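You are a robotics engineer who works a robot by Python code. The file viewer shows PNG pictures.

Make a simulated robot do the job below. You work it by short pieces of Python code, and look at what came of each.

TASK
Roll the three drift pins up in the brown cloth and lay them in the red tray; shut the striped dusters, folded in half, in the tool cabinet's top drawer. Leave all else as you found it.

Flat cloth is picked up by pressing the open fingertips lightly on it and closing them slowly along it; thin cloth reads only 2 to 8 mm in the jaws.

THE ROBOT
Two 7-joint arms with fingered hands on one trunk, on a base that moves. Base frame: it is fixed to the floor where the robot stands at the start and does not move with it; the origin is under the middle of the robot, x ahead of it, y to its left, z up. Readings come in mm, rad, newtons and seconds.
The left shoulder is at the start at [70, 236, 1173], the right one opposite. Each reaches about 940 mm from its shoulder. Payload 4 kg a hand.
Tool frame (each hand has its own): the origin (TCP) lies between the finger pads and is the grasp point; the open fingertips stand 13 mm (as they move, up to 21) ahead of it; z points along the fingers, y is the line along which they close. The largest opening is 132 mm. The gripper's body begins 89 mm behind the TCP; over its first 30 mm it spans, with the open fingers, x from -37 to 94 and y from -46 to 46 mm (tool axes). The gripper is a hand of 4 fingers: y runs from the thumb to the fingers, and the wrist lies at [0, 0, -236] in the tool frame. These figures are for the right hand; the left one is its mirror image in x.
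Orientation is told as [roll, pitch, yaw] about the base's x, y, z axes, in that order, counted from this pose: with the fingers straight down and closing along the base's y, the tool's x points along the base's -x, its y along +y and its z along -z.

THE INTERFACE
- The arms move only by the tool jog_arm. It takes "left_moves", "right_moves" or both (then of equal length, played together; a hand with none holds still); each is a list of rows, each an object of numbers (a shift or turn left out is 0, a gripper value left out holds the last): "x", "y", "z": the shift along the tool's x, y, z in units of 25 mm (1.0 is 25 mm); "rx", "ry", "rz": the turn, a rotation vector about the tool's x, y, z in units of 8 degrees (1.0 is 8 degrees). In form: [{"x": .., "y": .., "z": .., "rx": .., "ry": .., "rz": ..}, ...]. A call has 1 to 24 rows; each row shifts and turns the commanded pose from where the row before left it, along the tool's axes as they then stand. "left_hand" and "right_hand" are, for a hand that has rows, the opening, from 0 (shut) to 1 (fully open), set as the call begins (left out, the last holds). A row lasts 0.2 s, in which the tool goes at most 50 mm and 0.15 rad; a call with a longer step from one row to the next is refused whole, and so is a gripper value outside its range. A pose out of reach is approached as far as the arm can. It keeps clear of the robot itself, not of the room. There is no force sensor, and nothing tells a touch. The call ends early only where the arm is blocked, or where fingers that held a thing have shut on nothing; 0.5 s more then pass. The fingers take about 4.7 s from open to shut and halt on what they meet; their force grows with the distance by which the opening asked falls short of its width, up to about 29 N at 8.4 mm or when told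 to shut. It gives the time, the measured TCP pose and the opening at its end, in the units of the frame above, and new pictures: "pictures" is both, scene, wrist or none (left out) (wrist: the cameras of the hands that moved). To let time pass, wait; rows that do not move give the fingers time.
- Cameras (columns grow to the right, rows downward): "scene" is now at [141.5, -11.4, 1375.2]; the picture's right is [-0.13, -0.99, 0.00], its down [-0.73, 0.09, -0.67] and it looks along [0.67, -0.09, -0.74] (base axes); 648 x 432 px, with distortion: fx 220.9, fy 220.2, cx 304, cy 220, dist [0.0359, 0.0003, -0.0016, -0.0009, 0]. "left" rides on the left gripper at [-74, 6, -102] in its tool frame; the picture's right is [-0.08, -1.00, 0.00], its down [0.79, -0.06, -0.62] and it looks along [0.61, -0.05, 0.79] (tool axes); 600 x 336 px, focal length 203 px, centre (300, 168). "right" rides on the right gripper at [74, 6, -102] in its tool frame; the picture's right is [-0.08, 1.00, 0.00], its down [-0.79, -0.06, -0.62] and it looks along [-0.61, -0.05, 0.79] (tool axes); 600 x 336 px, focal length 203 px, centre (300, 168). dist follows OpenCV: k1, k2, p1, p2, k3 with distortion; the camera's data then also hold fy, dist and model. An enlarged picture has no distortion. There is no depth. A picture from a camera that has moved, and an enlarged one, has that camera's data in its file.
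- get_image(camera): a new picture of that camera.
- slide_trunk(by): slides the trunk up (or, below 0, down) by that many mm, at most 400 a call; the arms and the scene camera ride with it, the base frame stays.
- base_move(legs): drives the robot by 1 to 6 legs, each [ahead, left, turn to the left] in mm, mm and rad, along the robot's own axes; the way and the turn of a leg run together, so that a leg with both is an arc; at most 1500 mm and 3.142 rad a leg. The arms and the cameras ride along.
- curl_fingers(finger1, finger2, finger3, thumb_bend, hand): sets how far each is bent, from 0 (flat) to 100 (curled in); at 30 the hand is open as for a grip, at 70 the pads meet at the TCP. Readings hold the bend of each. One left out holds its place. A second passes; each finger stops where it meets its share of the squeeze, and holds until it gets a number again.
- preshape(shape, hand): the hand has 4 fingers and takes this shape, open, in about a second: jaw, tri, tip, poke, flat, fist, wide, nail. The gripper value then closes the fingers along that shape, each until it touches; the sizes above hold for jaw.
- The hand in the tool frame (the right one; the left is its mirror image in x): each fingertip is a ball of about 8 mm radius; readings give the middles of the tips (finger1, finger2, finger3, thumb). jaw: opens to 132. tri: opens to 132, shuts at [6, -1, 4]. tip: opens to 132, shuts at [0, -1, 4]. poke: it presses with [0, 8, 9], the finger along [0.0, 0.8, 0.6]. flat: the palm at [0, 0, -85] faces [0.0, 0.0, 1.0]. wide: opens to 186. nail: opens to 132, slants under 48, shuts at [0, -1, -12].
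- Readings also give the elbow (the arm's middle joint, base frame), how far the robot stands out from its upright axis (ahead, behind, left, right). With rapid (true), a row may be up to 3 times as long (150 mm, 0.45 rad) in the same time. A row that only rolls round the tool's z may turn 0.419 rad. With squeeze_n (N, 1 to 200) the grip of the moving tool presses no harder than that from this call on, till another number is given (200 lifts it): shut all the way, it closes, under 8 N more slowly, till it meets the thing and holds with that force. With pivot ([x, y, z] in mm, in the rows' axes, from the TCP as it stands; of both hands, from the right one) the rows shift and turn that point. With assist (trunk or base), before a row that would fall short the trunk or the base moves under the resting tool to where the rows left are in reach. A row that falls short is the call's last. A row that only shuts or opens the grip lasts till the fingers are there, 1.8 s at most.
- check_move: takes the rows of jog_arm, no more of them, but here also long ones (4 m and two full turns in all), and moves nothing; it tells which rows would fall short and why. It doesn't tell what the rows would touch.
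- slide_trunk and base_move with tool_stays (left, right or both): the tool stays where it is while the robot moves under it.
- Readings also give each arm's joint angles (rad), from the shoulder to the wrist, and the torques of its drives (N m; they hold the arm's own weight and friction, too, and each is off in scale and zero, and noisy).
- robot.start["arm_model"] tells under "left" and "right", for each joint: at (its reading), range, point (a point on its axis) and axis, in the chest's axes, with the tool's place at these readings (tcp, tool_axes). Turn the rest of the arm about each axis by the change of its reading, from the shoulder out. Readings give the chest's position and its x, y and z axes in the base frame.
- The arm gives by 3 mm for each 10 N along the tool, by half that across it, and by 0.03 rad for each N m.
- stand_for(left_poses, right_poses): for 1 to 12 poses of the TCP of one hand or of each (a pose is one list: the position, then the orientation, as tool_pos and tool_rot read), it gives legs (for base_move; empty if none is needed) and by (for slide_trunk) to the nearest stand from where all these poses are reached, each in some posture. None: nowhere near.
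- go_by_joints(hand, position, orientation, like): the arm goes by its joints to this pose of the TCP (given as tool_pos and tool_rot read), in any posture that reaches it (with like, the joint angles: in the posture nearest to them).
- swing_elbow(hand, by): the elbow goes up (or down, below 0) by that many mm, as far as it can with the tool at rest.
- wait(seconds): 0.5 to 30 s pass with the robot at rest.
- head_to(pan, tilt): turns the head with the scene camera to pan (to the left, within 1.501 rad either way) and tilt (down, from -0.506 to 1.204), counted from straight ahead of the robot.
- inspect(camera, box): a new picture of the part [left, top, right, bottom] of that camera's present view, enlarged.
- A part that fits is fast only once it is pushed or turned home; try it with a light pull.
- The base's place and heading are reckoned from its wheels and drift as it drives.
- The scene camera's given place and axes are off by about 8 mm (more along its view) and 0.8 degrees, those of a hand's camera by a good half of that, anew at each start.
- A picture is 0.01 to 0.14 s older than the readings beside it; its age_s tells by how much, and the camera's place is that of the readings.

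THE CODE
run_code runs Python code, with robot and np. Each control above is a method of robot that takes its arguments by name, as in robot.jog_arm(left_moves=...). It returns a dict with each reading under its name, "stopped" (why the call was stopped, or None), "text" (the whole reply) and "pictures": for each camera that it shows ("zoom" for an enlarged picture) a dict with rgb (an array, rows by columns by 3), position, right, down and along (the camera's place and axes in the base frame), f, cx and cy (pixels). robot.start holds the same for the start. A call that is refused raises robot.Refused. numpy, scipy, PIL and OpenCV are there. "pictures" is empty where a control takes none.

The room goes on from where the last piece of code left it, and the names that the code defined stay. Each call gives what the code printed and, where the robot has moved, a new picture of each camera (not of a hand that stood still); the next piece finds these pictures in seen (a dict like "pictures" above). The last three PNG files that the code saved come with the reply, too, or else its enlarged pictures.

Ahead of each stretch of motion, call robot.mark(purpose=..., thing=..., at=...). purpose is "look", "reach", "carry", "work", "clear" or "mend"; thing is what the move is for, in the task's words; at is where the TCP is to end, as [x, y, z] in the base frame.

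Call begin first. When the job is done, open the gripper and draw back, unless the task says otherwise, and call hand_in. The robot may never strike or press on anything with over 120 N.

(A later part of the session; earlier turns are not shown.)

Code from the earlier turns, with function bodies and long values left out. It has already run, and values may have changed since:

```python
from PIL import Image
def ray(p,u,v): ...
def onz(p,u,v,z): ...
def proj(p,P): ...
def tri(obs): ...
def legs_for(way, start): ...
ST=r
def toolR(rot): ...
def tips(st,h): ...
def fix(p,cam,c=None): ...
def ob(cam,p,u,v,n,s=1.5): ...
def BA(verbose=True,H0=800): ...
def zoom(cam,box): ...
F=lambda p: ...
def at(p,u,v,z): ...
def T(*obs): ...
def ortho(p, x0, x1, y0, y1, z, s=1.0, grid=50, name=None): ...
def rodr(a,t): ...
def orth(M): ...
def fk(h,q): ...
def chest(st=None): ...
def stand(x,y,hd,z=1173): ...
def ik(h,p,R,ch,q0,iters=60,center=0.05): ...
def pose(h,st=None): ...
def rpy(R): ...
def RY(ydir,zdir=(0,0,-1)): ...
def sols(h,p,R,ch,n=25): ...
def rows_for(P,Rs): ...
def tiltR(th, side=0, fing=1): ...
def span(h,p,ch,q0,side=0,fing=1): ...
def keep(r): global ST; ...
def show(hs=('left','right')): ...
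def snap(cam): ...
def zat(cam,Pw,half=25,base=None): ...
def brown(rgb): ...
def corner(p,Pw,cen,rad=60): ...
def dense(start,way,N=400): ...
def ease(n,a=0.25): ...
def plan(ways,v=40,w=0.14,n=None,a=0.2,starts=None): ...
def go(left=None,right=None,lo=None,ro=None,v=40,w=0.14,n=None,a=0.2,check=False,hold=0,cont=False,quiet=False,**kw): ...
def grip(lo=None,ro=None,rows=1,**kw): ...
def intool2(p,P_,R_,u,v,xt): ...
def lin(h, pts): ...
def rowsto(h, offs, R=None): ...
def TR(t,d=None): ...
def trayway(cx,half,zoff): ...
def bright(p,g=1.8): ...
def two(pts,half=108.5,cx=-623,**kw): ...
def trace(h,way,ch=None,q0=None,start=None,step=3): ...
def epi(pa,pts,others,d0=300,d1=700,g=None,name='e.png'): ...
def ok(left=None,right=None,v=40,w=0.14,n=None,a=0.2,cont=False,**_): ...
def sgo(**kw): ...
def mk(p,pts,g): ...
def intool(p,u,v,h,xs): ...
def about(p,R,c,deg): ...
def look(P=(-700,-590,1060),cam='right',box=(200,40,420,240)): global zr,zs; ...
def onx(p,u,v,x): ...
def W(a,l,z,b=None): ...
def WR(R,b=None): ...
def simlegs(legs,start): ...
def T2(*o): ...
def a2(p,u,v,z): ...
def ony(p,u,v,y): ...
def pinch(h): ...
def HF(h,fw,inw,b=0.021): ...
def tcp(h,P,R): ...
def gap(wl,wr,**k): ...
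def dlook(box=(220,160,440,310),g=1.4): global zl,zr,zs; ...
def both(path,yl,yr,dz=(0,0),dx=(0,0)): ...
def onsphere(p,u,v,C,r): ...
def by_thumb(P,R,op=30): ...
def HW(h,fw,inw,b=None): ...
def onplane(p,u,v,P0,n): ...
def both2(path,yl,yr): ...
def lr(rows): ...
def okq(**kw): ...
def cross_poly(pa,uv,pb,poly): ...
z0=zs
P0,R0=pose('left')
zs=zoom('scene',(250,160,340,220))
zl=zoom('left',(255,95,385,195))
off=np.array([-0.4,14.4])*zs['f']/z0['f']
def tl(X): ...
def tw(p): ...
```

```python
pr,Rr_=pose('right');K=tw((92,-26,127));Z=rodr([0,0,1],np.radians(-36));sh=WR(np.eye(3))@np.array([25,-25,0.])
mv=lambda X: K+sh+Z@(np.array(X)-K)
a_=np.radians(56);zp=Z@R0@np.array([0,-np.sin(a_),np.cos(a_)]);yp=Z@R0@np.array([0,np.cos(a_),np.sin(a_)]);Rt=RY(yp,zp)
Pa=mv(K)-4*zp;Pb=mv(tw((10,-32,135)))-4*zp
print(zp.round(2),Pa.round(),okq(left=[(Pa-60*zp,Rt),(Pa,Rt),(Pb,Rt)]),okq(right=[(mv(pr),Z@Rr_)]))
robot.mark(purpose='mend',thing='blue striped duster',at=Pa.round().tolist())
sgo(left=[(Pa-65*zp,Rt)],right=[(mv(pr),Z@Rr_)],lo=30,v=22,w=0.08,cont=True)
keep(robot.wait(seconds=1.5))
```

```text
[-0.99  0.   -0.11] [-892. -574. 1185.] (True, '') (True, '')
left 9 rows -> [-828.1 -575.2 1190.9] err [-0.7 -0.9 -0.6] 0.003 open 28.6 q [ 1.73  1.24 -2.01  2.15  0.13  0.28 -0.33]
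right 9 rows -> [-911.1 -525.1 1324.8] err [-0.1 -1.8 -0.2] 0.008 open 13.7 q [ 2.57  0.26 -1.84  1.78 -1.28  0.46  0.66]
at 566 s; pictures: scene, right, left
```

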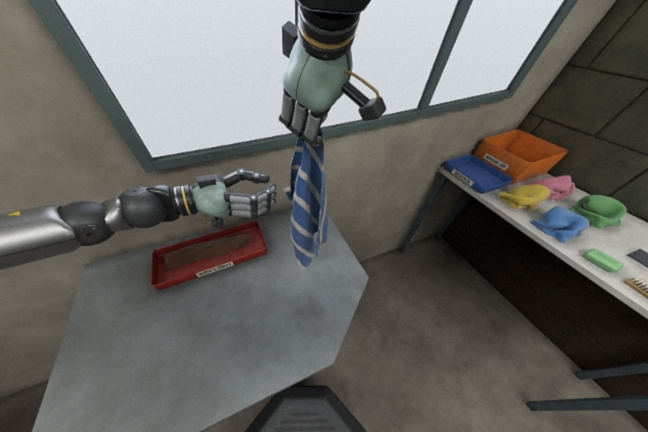

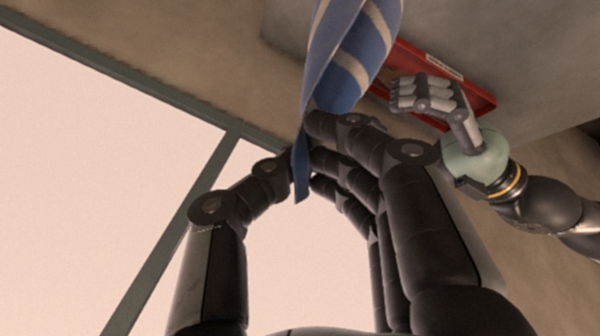

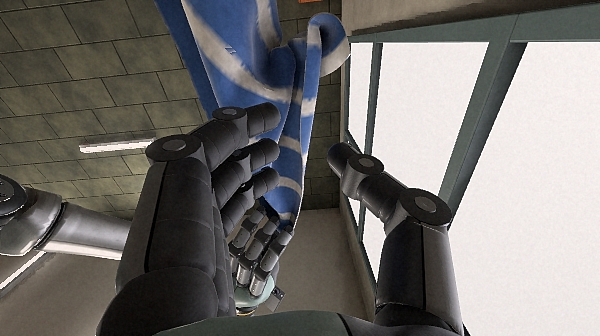

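```python
zs=zat('scene',Pa-20*zp+[0,0,-15],half=36);Image.fromarray(bright(zs,1.5)).resize((1296,872)).save('a.png')
zl=zoom('left',(190,50,410,230));Image.fromarray(bright(zl,1.4)).resize((1200,672)).save('b.png')
P0,R0=pose('left');tp=tips(ST,'left');print([ (proj(F(zs),t)*2).round(0) for t in tp])
```

```text
[array([485., 576.]), array([490., 499.]), array([489., 413.]), array([409., 319.])]
at 566 s; pictures: a.png, b.png
```

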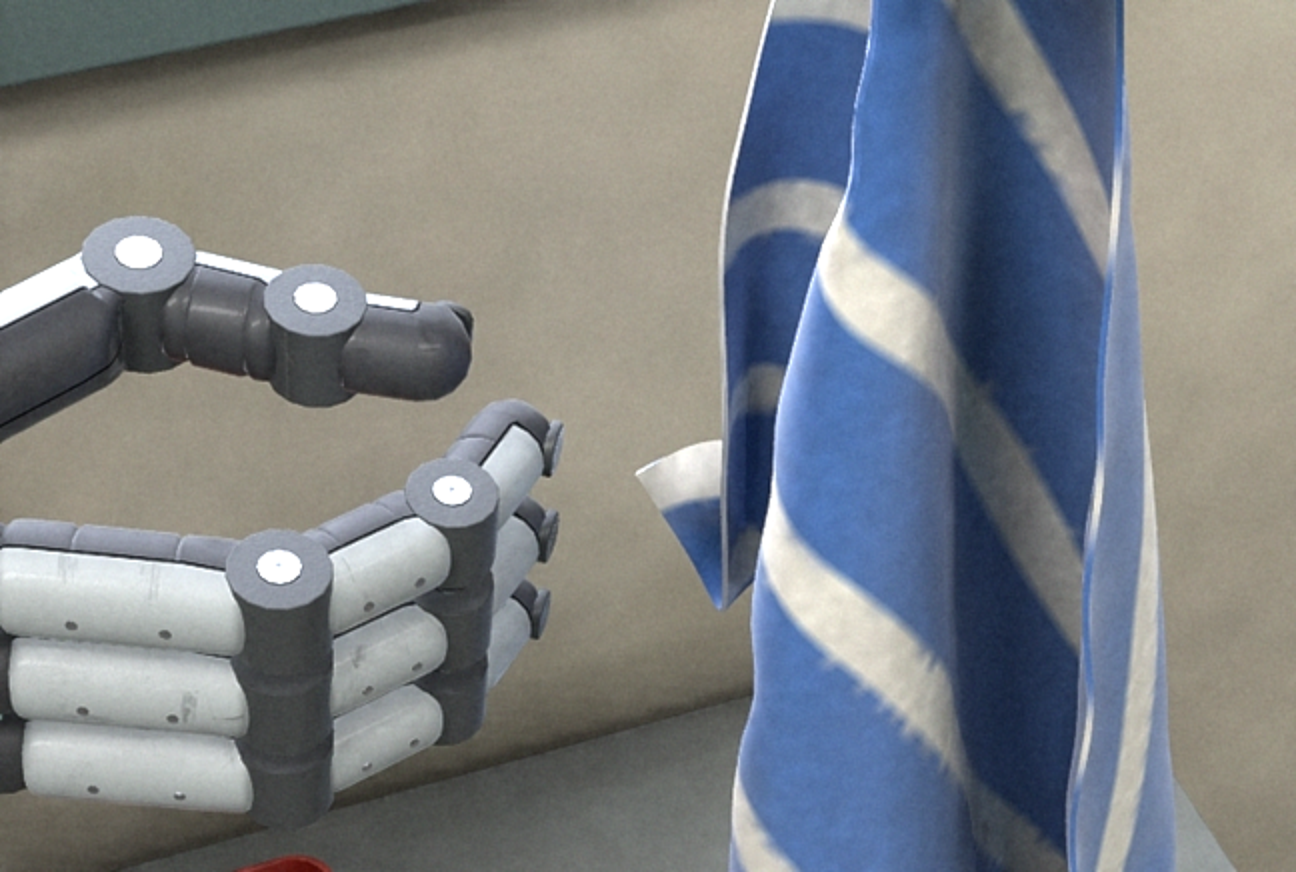

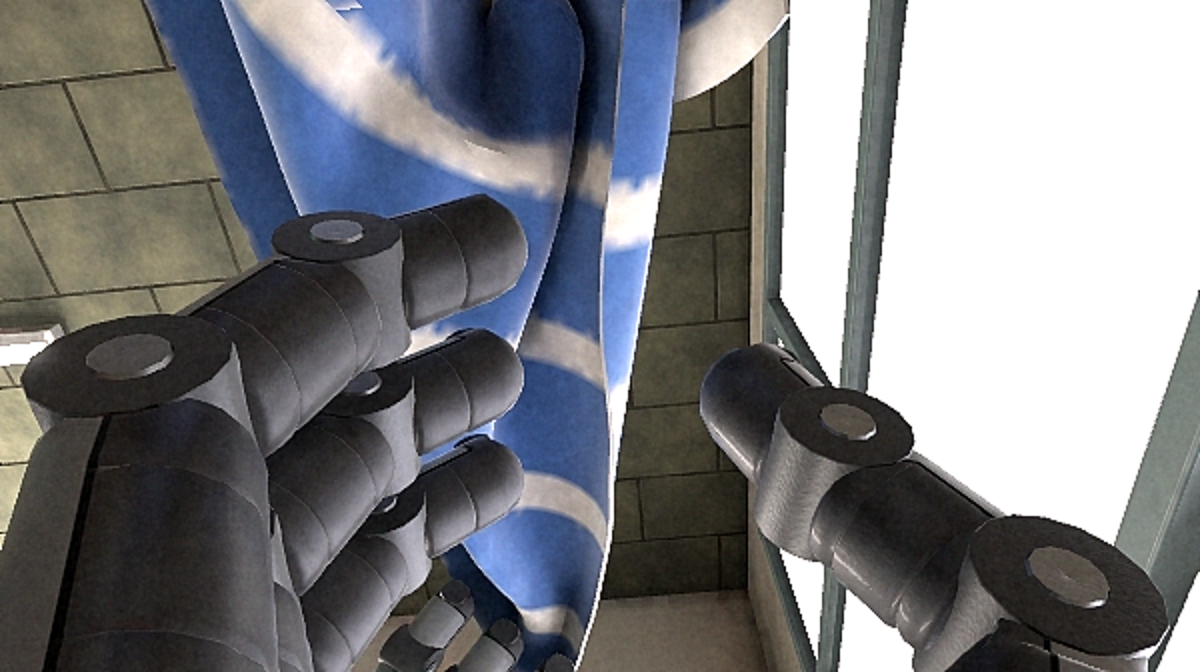

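```python
off=np.array([22,34]);zl2=snap('left')
edge=[(740,130),(725,220),(722,330),(725,450),(724,560),(720,608)]
for nm,uv in (('s3b',(606,388)),('s3a',(603,345)),('s4b',(605,245)),('s4a',(611,180))):
    X,e=cross_poly(zl,uv,zs,edge);print(nm,tl(X),round(e,1))
zl3=zoom('left',(240,0,380,80));Image.fromarray(bright(zl3,1.4)).resize((1200,672)).save('b.png')
for nm,uv,poly in (('fold s4',(480,160),[(770,500),(790,570),(900,680),(945,720)]),('fold s4',(560,178),[(790,400),(770,500),(790,570),(900,680),(945,720)]),('fold s4',(350,80),[(770,500),(790,570),(900,680),(945,720)]),('ch s3',(540,335),[(728,235),(760,210),(800,203),(840,215)]),('ch s4',(590,175),[(733,415),(750,392),(780,385)])):
    X,e=cross_poly(zl,uv,zs,poly);print(nm,tl(X),round(e,1))
```

```text
s3b [33.  1. 52.] 0.0
s3a [21.  2. 53.] 0.2
s4b [-2.  3. 55.] 0.0
s4a [-15.   3.  57.] 0.0
fold s4 [-16.  30.  61.] 0.2
fold s4 [-13.  14.  63.] 0.4
fold s4 [-26.  60.  77.] 0.0
ch s3 [41. 11. 76.] 20.4
ch s4 [-11.   3.  61.] 12.2
at 566 s; pictures: b.png
```

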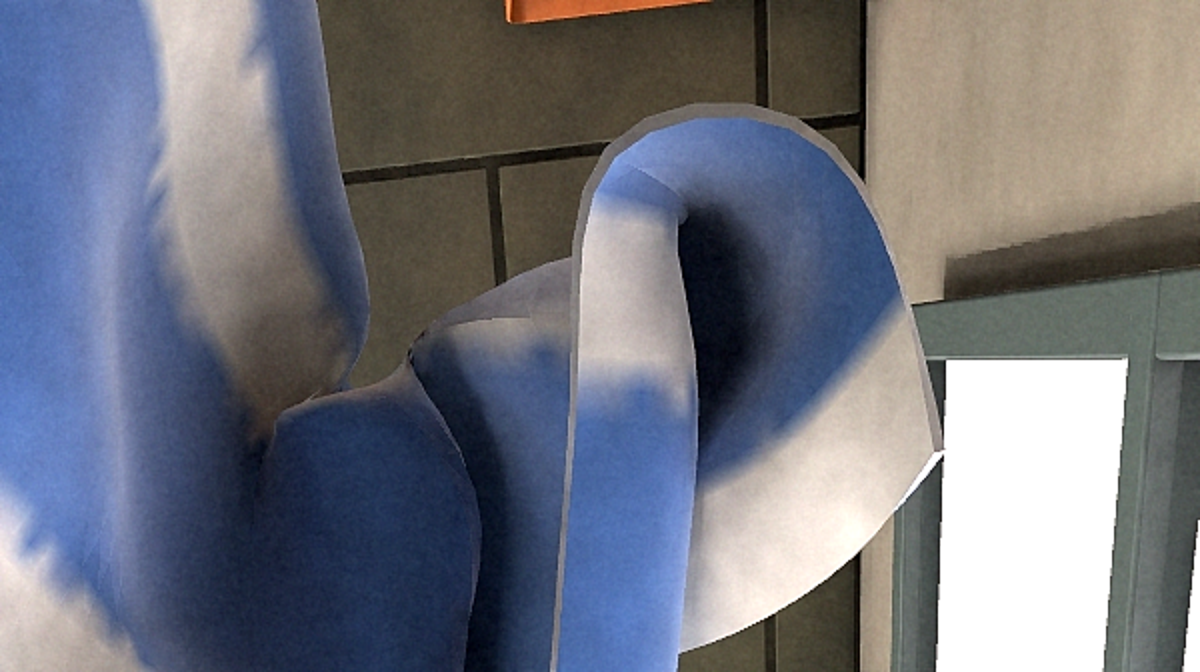

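```python
for k,(a,b) in {'C':((636,471),(940,452)),'w_in':((660,510),(905,295))}.items():
    X,e=T2((zs,*(np.array(a)-off)),(zl3,*b));print(k,tl(X),e)
loop=[(660,510),(690,560),(712,598),(720,608),(725,590),(725,450)]
for uv in ((870,190),(810,125),(730,105),(650,120),(585,200),(572,390)):
    X,e=cross_poly(zl3,uv,zs,loop);print(uv,tl(X),round(e,1))
for uv in ((860,555),(770,620),(685,652)):
    X,e=cross_poly(zl3,uv,zs,[(636,471),(670,452),(720,440),(760,440)]);print('long',uv,tl(X),round(e,1))
print('apex',intool(zl3,685/2,215/2,'left',[-55,-58,-61]));print('flap back',intool(zl3,695/2,450/2,'left',[-35,-40,-45]))
```

```text
C [-48. -26.  51.] [0.9 0.9]
w_in [-57. -22.  56.] [0.9 0.9]
(870, 190) [-64. -18.  60.] 0.2
(810, 125) [-67. -14.  69.] 0.0
(730, 105) [-68.  -7.  63.] 0.0
(650, 120) [-67.  -1.  63.] 0.0
(585, 200) [-62.   3.  61.] 0.4
(572, 390) [-50.   3.  55.] 0.0
long (860, 555) [-38. -23.  64.] 0.0
long (770, 620) [-32. -16.  68.] 0.0
long (685, 652) [-27. -10.  71.] 1.8
apex [array([-55. , -13.2, 182.1]), array([-58. ,  -9. , 124.6]), array([-61. ,  -4.7,  67.1])]
flap back [array([-35. , -13.7, 131.8]), array([-40. , -10.6,  98.7]), array([-45. ,  -7.6,  65.5])]
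at 566 s; pictures: none, as the robot has not moved
```

```python
a_=np.radians(22);zp=R0@np.array([0,np.sin(a_),np.cos(a_)]);yp=R0@np.array([0,np.cos(a_),-np.sin(a_)]);Rt=RY(yp,zp)
th=lambda p: (by_thumb(tw(p),Rt,29),Rt)
robot.mark(purpose='mend',thing='blue striped duster',at=th((-90,-10,74))[0].round().tolist())
sgo(left=[th((-8,-16,45)),th((-20,-11,63)),th((-45,-11,66)),th((-68,-11,70)),th((-90,-10,74))],v=14,cont=True)
keep(robot.wait(seconds=0.8))
Pq=pose('left')[0]
zs=zat('scene',Pq+[0,0,10],half=32);Image.fromarray(bright(zs,1.5)).resize((1296,872)).save('a.png')
zl=zoom('left',(210,60,430,240));Image.fromarray(bright(zl,1.5)).resize((1200,672)).save('b.png')
```

```text
left 12 rows -> [-881.2 -581.5 1095.2] err [-0.5 -0.4  0.4] 0.005 open 28.6 q [ 1.56  0.88 -2.02  1.68  0.18  0.75 -0.36]
at 570 s; pictures: scene, left, a.png, b.png
```

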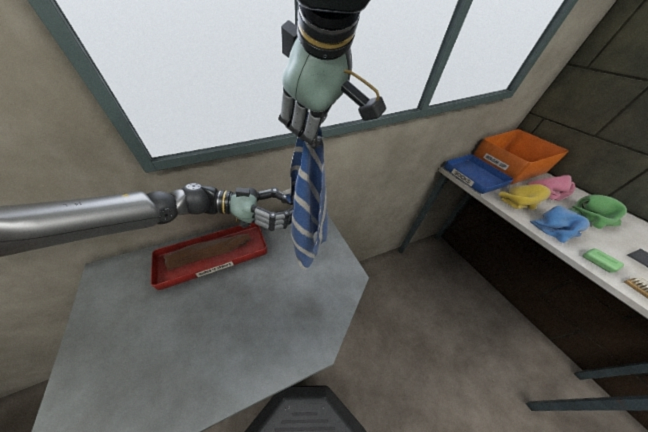

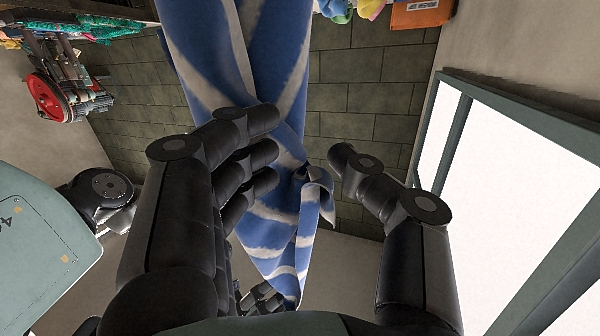

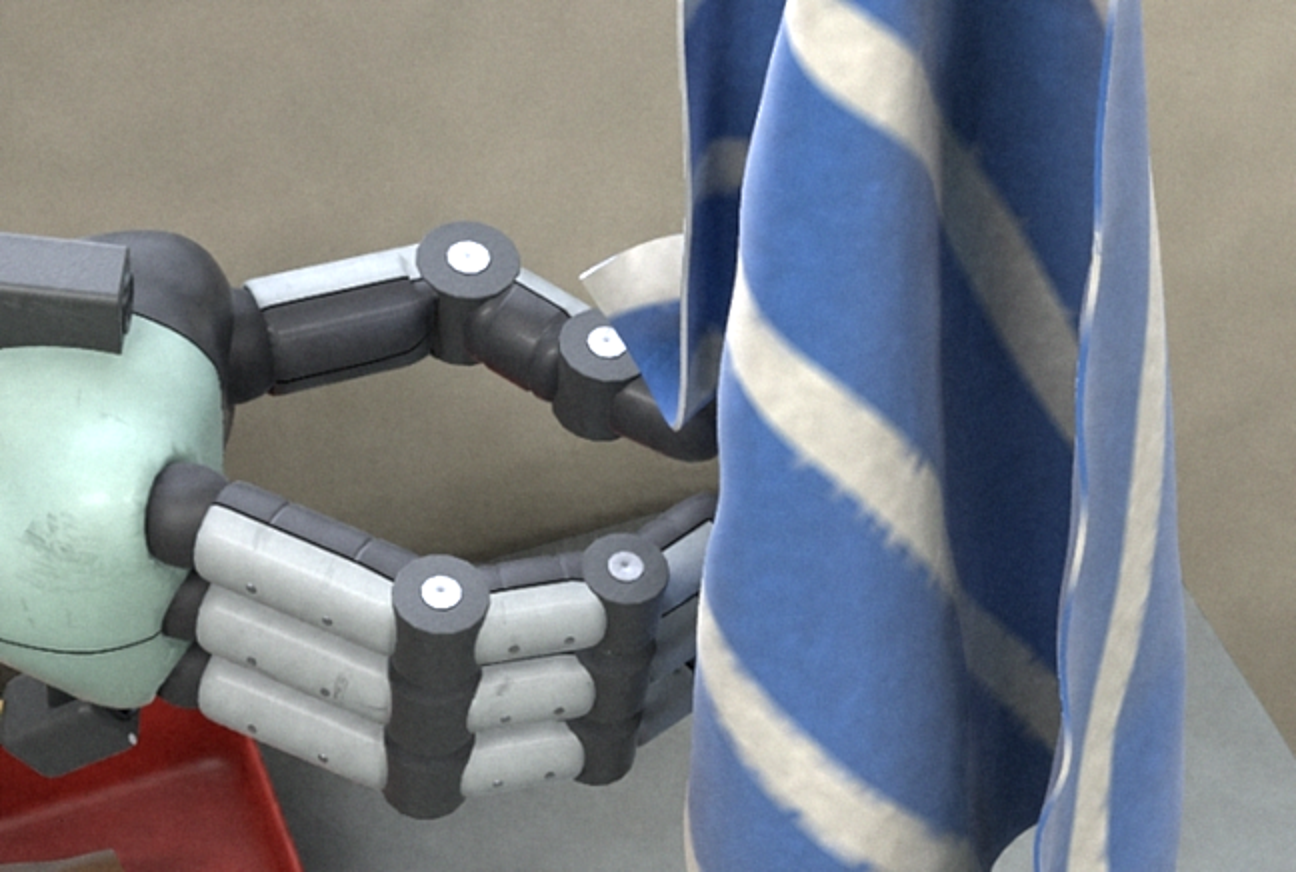

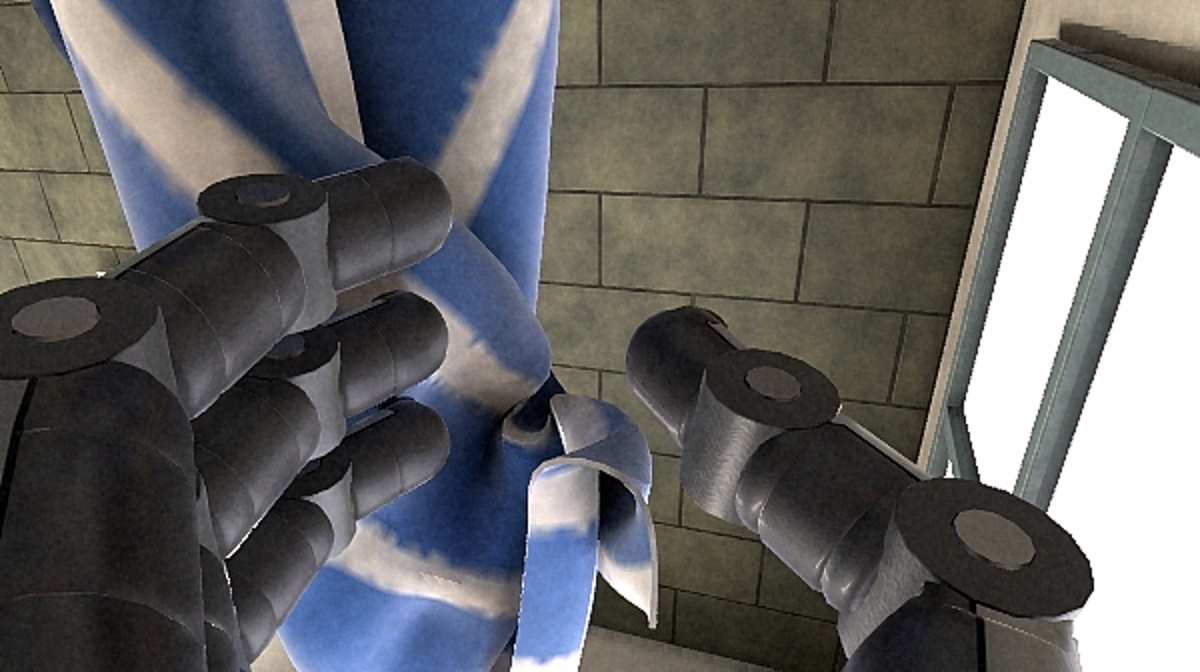

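```python
Pold,Rold=P0,R0
zs=zat('scene',tw((-52,-10,62)),half=16);Image.fromarray(bright(zs,1.6)).resize((1296,872)).save('a.png')
zl=zoom('left',(280,150,360,230));Image.fromarray(bright(zl,1.5)).resize((1200,672)).save('b.png');print(zs['f'],zl['f'])
```

```text
2985.5 851.5
at 570 s; pictures: a.png, b.png
```

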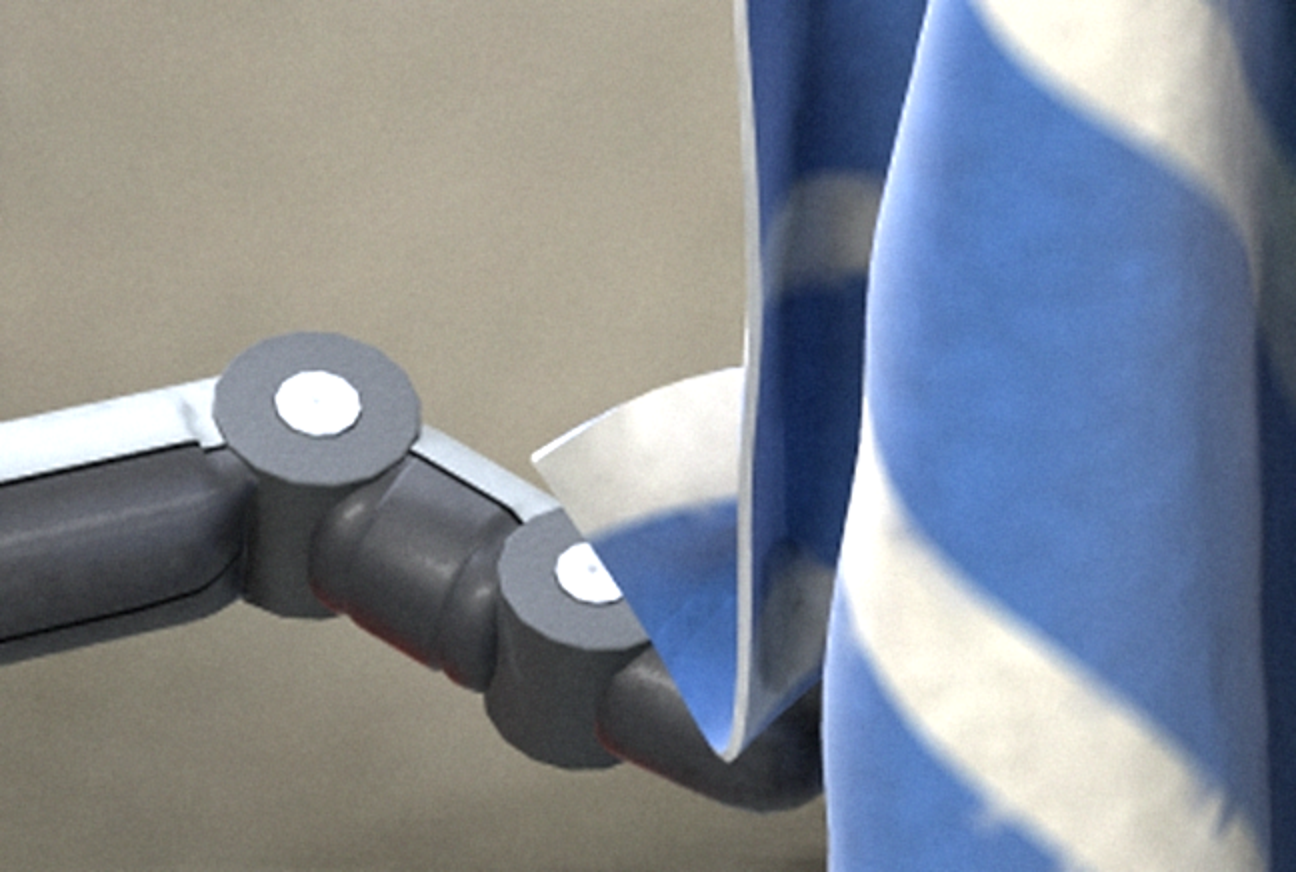

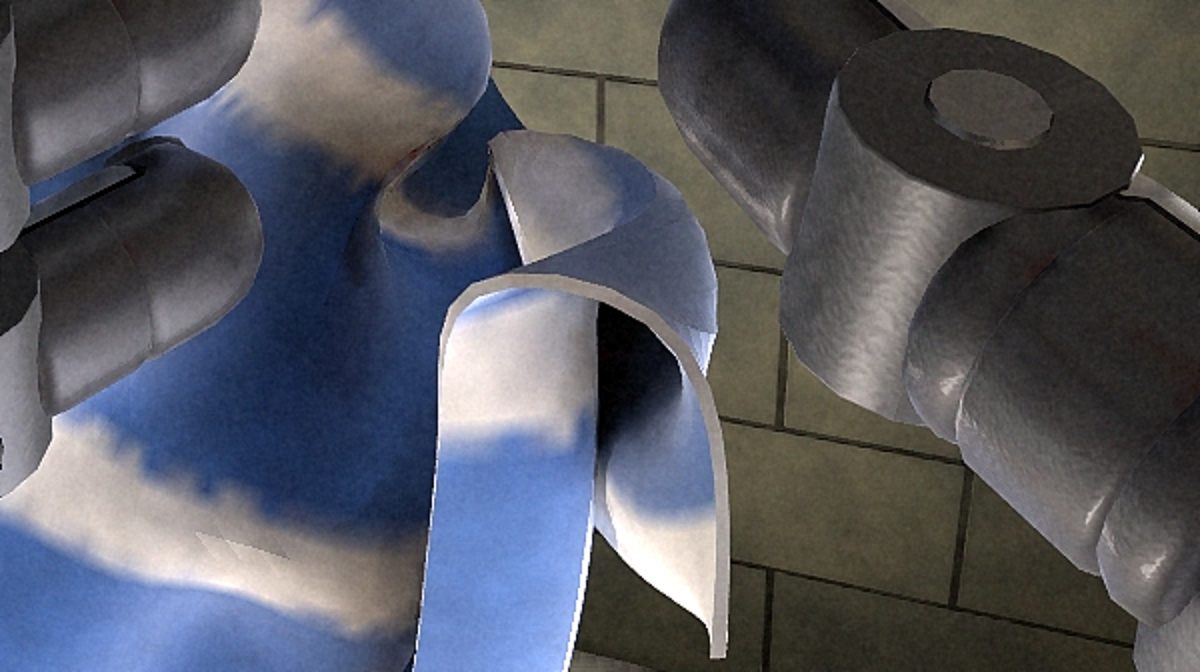

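```python
print((proj(F(zs),tips(ST,'left')[3])*2).round(0))
off=np.array([45,72])
for k,(a,b) in {'C':((533,460),(718,658)),'w_in':((590,538),(722,515))}.items():
    X,e=T2((zs,*(np.array(a)-off)),(zl,*b));print(k,tl(X),e)
loop=[(590,538),(650,640),(700,720),(728,757),(740,730),(745,600),(750,350)]
for uv in ((712,410),(690,355),(640,310),(560,278),(500,280),(450,315),(440,445)):
    X,e=cross_poly(zl,uv,zs,loop);print(uv,tl(X),round(e,1))
for uv in ((520,268),(600,238),(655,195)):
    X,e=cross_poly(zl,uv,zs,[(735,755),(780,712),(820,680),(880,640),(940,600)]);print('floor',uv,tl(X),round(e,1))
for uv in ((700,610),(640,570),(600,530)):
    X,e=cross_poly(zl,uv,zs,[(533,460),(620,408),(690,378),(742,368),(800,365)]);print('long',uv,tl(X),round(e,1))
for uv in ((200,548),(400,590)):
    X,e=cross_poly(zl,uv,zs,[(875,380),(860,500),(870,570),(1000,700),(1150,830)]);print('fold s4',uv,tl(X),round(e,1))
```

```text
[740. 649.]
C [-52. -19.  49.] [1.5 1.5]
w_in [-61. -16.  55.] [1.2 1.2]
(712, 410) [-69. -12.  58.] 0.2
(690, 355) [-72. -10.  60.] 0.0
(640, 310) [-69.  -4.  66.] 0.0
(560, 278) [-73.   1.  62.] 0.0
(500, 280) [-71.   5.  62.] 1.4
(450, 315) [-67.   9.  60.] 1.6
(440, 445) [-58.   7.  56.] 0.0
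floor (520, 268) [-72.   4.  63.] 1.0
floor (600, 238) [-74.   0.  67.] 0.0
floor (655, 195) [-78.  -3.  69.] 0.0
long (700, 610) [-37. -15.  66.] 0.0
long (640, 570) [-33.  -9.  70.] 2.0
long (600, 530) [-33.  -6.  71.] 7.0
fold s4 (200, 548) [-20.  35.  65.] 0.0
fold s4 (400, 590) [-24.  13.  66.] 0.0
at 570 s; pictures: none, as the robot has not moved
```

```python
a_=np.radians(10);zp=R0@np.array([0,np.sin(a_),np.cos(a_)]);yp=R0@np.array([0,np.cos(a_),-np.sin(a_)]);Rt=RY(yp,zp)
th=lambda p: (by_thumb(tw(p),Rt,22),Rt)
robot.mark(purpose='mend',thing='blue striped duster',at=th((0,-11,72))[0].round().tolist())
sgo(left=[th((-84,-14,40)),th((-48,-14,28)),th((-5,-13,42)),th((-2,-11,72))],lo=22,v=20,cont=True)
keep(robot.wait(seconds=0.5))
Pq=pose('left')[0]
zs=zat('scene',Pq+[0,0,-10],half=32);Image.fromarray(bright(zs,1.5)).resize((1296,872)).save('a.png')
zl=zoom('left',(190,20,430,220));Image.fromarray(bright(zl,1.5)).resize((1200,672)).save('b.png')
```

```text
left 9 rows -> [-893.7 -568.2 1181.6] err [-1.3 -0.1  0.5] 0.007 open 21.2 q [ 1.7   1.   -1.98  1.96  0.14  0.41 -0.27]
at 574 s; pictures: scene, left, a.png, b.png
```

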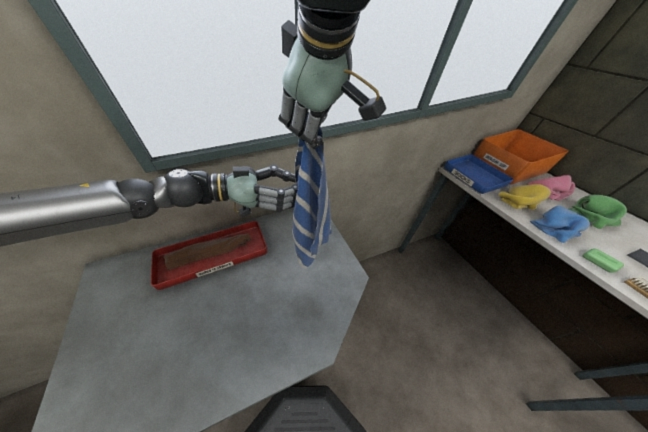

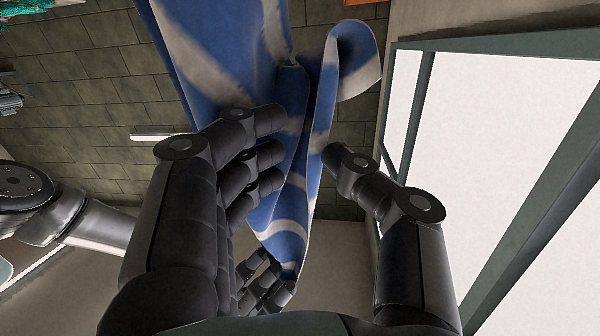

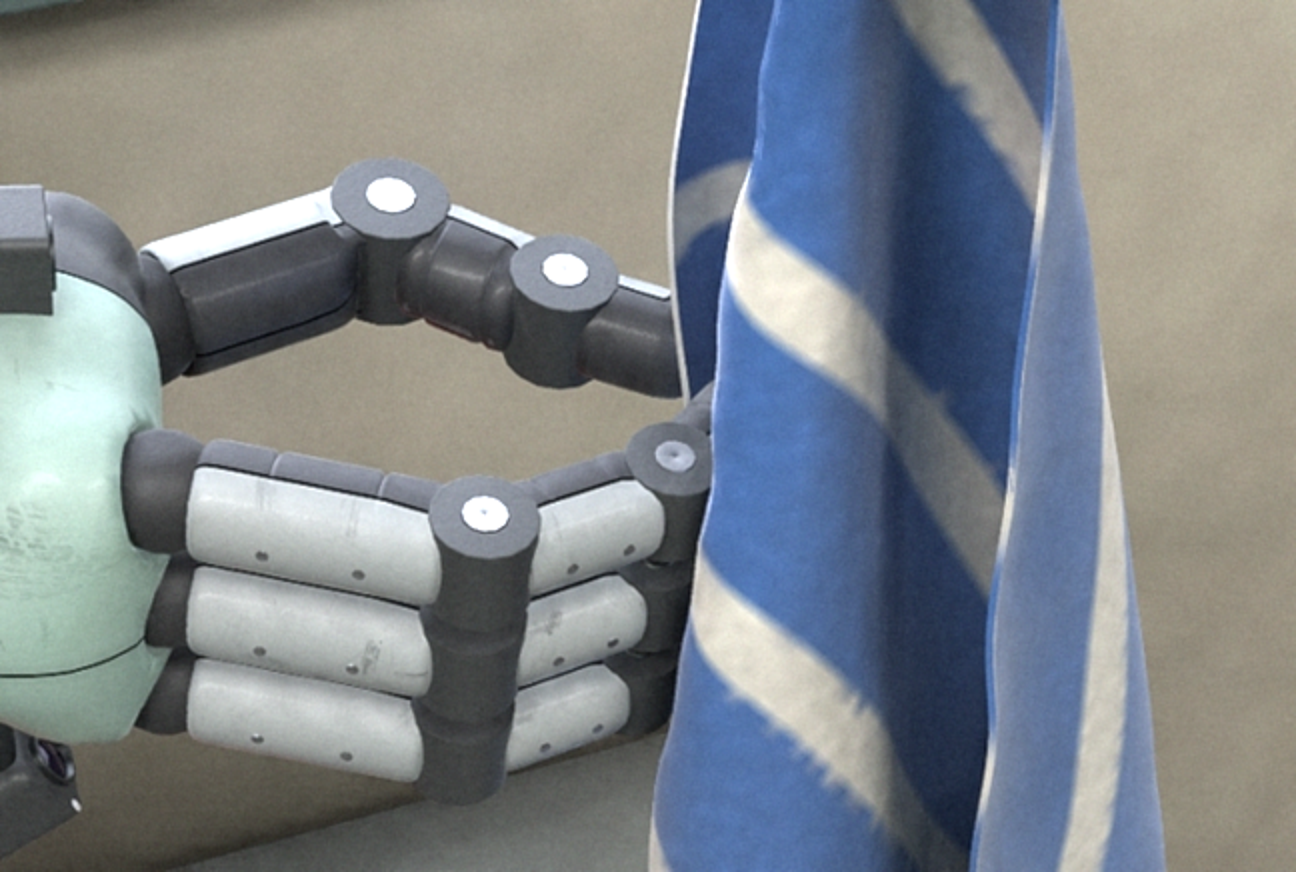

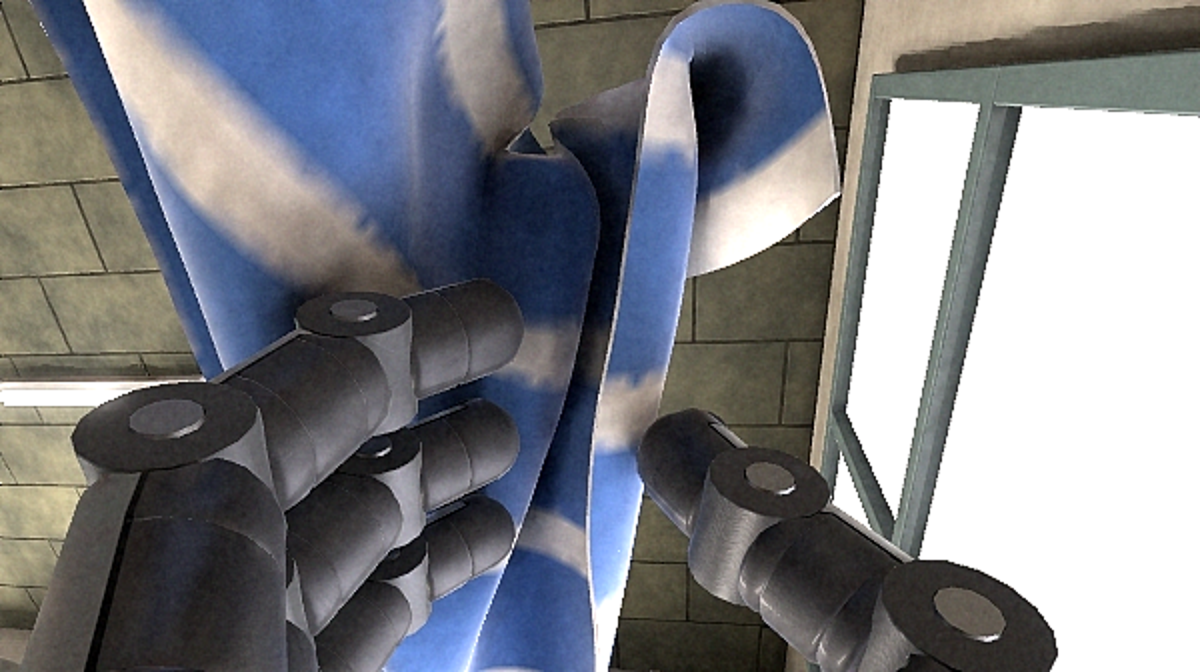

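```python
P0,R0=pose('left');print([(proj(F(zs),t)*2).round(0) for t in tips(ST,'left')],ST['left_fingertips'])
off=np.array([24,38]);edge=[(693,0),(675,150),(672,250),(680,350),(690,420),(692,560)]
for nm,uv in (('s3a',(592,603)),('mid',(590,520)),('s4b',(592,450)),('s4a',(602,385)),('s5b',(640,150))):
    X,e=cross_poly(zl,uv,zs,edge);print(nm,tl(X),round(e,1))
for nm,uv,poly in (('fold s3',(480,590),[(735,200),(740,260),(850,360),(950,470)]),('fold s4',(540,355),[(705,520),(705,590),(800,680),(880,770)]),('fold s4',(400,290),[(705,520),(705,590),(800,680),(880,770)]),('fold s4',(250,190),[(705,520),(705,590),(800,680),(880,770)])):
    X,e=cross_poly(zl,uv,zs,poly);print(nm,tl(X),round(e,1))
```

```text
[array([686., 563.]), array([701., 475.]), array([725., 381.]), array([656., 310.])] [[-23.3, 19.0, 5.8], [-0.1, 19.0, 5.3], [22.9, 19.2, 6.3], [0.1, -20.2, 4.4]]
s3a [32. -4. -3.] 0.2
mid [13. -2.  0.] 0.2
s4b [-1. -1.  3.] 0.0
s4a [-13.  -1.   5.] 0.2
s5b [-46.  -6.  11.] 6.6
fold s3 [46. 21. 12.] 0.4
fold s4 [-17.   9.   6.] 0.0
fold s4 [-23.  34.  16.] 0.2
fold s4 [-31.  59.  29.] 9.0
at 574 s; pictures: none, as the robot has not moved
```

```python
P0,R0=Pold,Rold
a_=np.radians(24);zp=R0@np.array([0,np.sin(a_),np.cos(a_)]);yp=R0@np.array([0,np.cos(a_),-np.sin(a_)]);Rb=RY(yp,zp)
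Rq=Rb@rodr([0,0,1],np.radians(150));Rm=Rb@rodr([0,0,1],np.radians(75))
Tq=tw((-52,-5,60));Pq=by_thumb(Tq,Rq,24)
way=[(tw((-5,-5,15)),Rt),(Pq-62*zp+[0,0,15],Rm),(Pq-50*zp,Rq)]
print(okq(left=way+[(Pq,Rq)],w=0.2));trace('left',way)
robot.mark(purpose='mend',thing='blue striped duster',at=Pq.round().tolist())
sgo(left=way,lo=24,v=25,w=0.145,cont=True)
keep(robot.wait(seconds=0.8))
zs=zat('scene',Tq-15*zp,half=24);Image.fromarray(bright(zs,1.5)).resize((1296,872)).save('a.png')
zl=zoom('left',(220,60,400,200));Image.fromarray(bright(zl,1.5)).resize((1200,672)).save('b.png');print([(proj(F(zs),t)*2).round(0) for t in tips(ST,'left')])
```

```text
(True, '')
left worst 0.0 margin 0.23 q [ 1.71  0.87 -2.19  1.52  0.38  0.95 -2.77] elbow [-372. -521. 1315.]
left 23 rows -> [-841.9 -628.2 1135.8] err [-1.2 -0.4  0. ] 0.004 open 22.9 q [ 1.79  0.82 -2.36  1.52  0.58  0.91 -2.66]
[array([468., 178.]), array([450., 319.]), array([441., 470.]), array([417., 405.])]
at 581 s; pictures: scene, left, a.png, b.png
```

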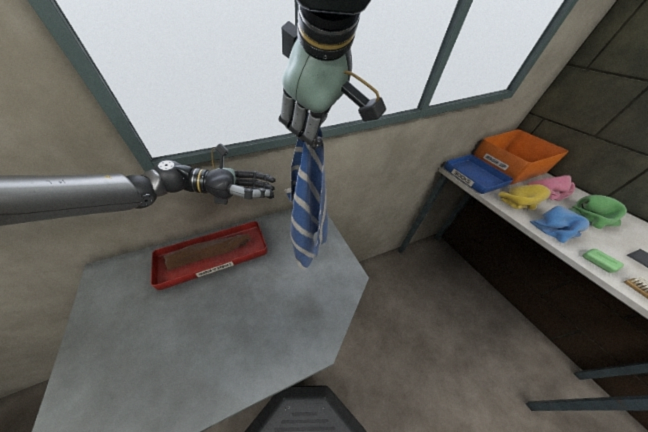

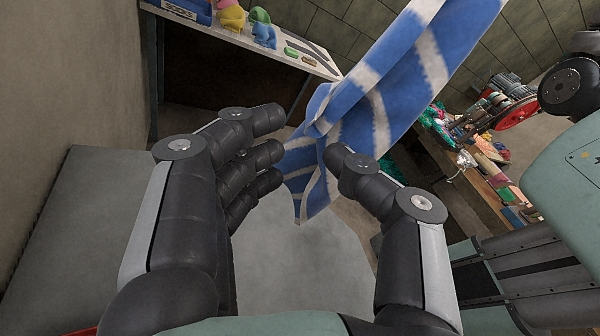

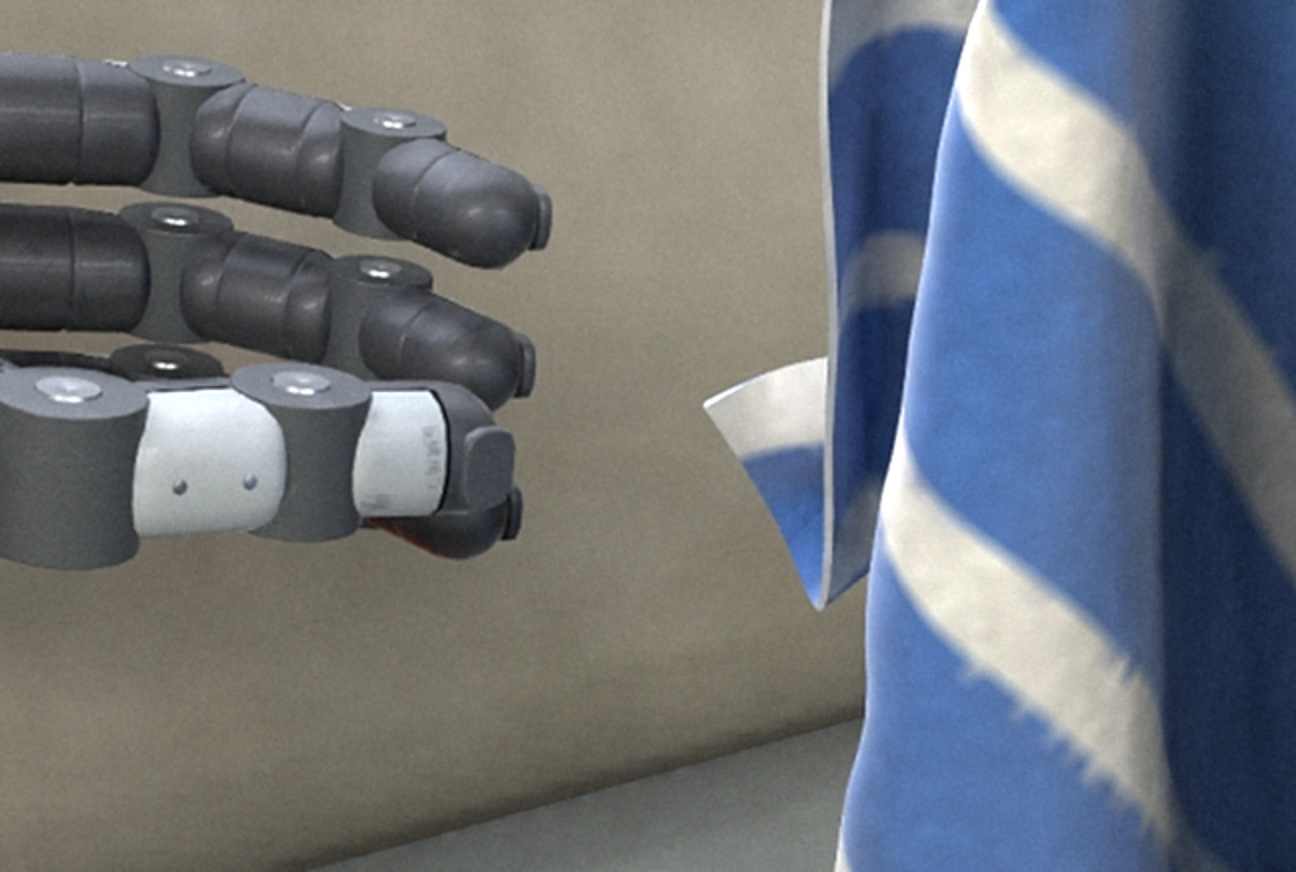

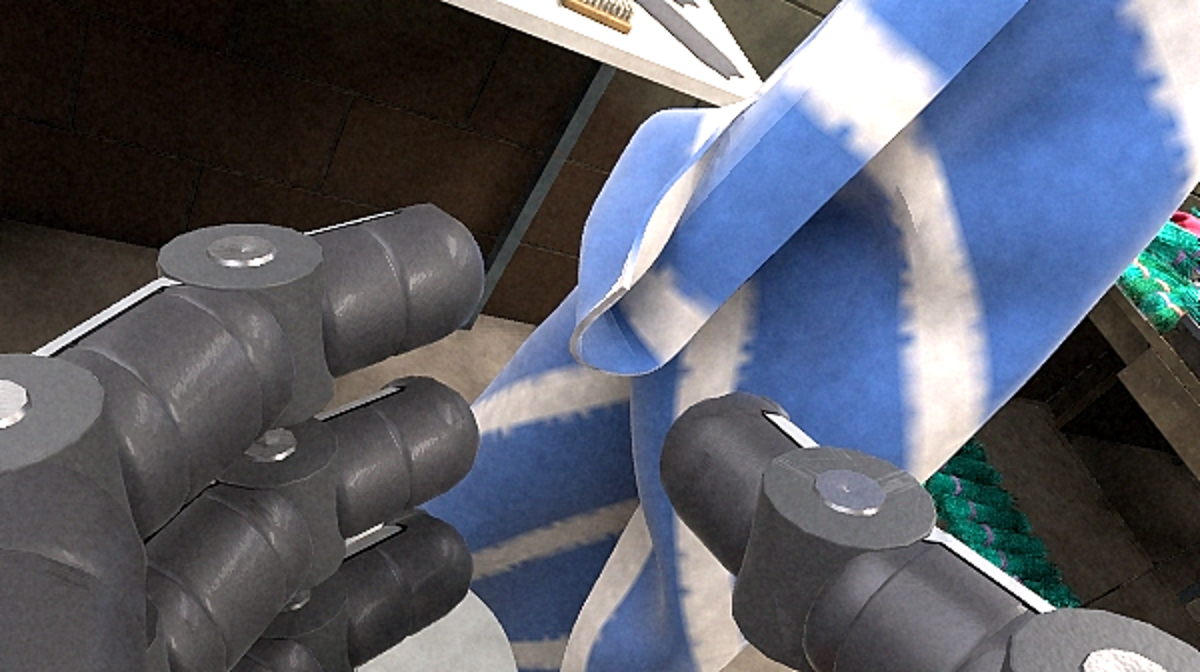

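```python
P0,R0=pose('left');off=np.array([16,35])
X,e=T2((zs,*(np.array((705,405))-off)),(zl,622,283));print('C',tl(X),e);Cw=X
loop=[(705,405),(740,458),(790,545),(815,605),(822,610),(828,560),(832,330),(826,50)]
for uv in ((598,310),(578,335),(578,358),(620,375),(665,365),(718,307),(865,163),(945,85)):
    X,e=cross_poly(zl,uv,zs,loop);print(uv,tl(X),round(e,1))
for uv in ((633,245),(660,200),(700,152)):
    X,e=cross_poly(zl,uv,zs,[(705,405),(760,375),(826,357),(880,352)]);print('long',uv,tl(X),round(e,1))
for uv in ((650,270),(625,300),(805,95)):
    X,e=cross_poly(zl,uv,zs,[(832,560),(850,510),(880,490)] if uv[1]>200 else [(835,330),(850,290),(890,268),(920,268)]);print('back',uv,tl(X),round(e,1))
```

```text
C [-7. -7. 42.] [0.7 0.7]
(598, 310) [-1. -3. 45.] 0.0
(578, 335) [12. -1. 62.] 0.0
(578, 358) [13. -1. 55.] 0.0
(620, 375) [ 19. -10.  60.] 0.0
(665, 365) [ 16. -18.  60.] 0.0
(718, 307) [ -1. -23.  50.] 0.0
(865, 163) [-23. -44.  58.] 0.4
(945, 85) [-36. -52.  56.] 0.2
long (633, 245) [-11.  -8.  48.] 0.2
long (660, 200) [-16. -12.  55.] 0.2
long (700, 152) [-21. -19.  65.] 0.0
back (650, 270) [  1. -14.  67.] 0.0
back (625, 300) [ 6. -9. 64.] 0.0
back (805, 95) [-32. -32.  59.] 0.0
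at 581 s; pictures: none, as the robot has not moved
```

```python
robot.mark(purpose='mend',thing='blue striped duster',at=tw((-1,0,54)).round().tolist())
sgo(left=[(tw((-3,-4,30)),R0),(tw((-2,-2,44)),R0),(tw((-1,1,54)),R0)],lo=13,v=11,cont=True)
zs=zat('scene',Cw,half=20);Image.fromarray(bright(zs,1.5)).resize((1296,872)).save('a.png')
zl=zoom('left',(240,80,380,210));Image.fromarray(bright(zl,1.5)).resize((1200,672)).save('b.png');print(ST['left_fingertips'])
```

```text
left 6 rows -> [-892.3 -609.  1127.7] err [-1.1 -0.9  0.3] 0.002 open 14.5 q [ 1.76  0.73 -2.33  1.53  0.56  0.8  -2.67]
[[-22.6, 15.4, 4.9], [0.1, 14.5, 4.7], [23.0, 14.8, 4.6], [-0.5, -17.1, 4.2]]
at 583 s; pictures: scene, left, a.png, b.png
```

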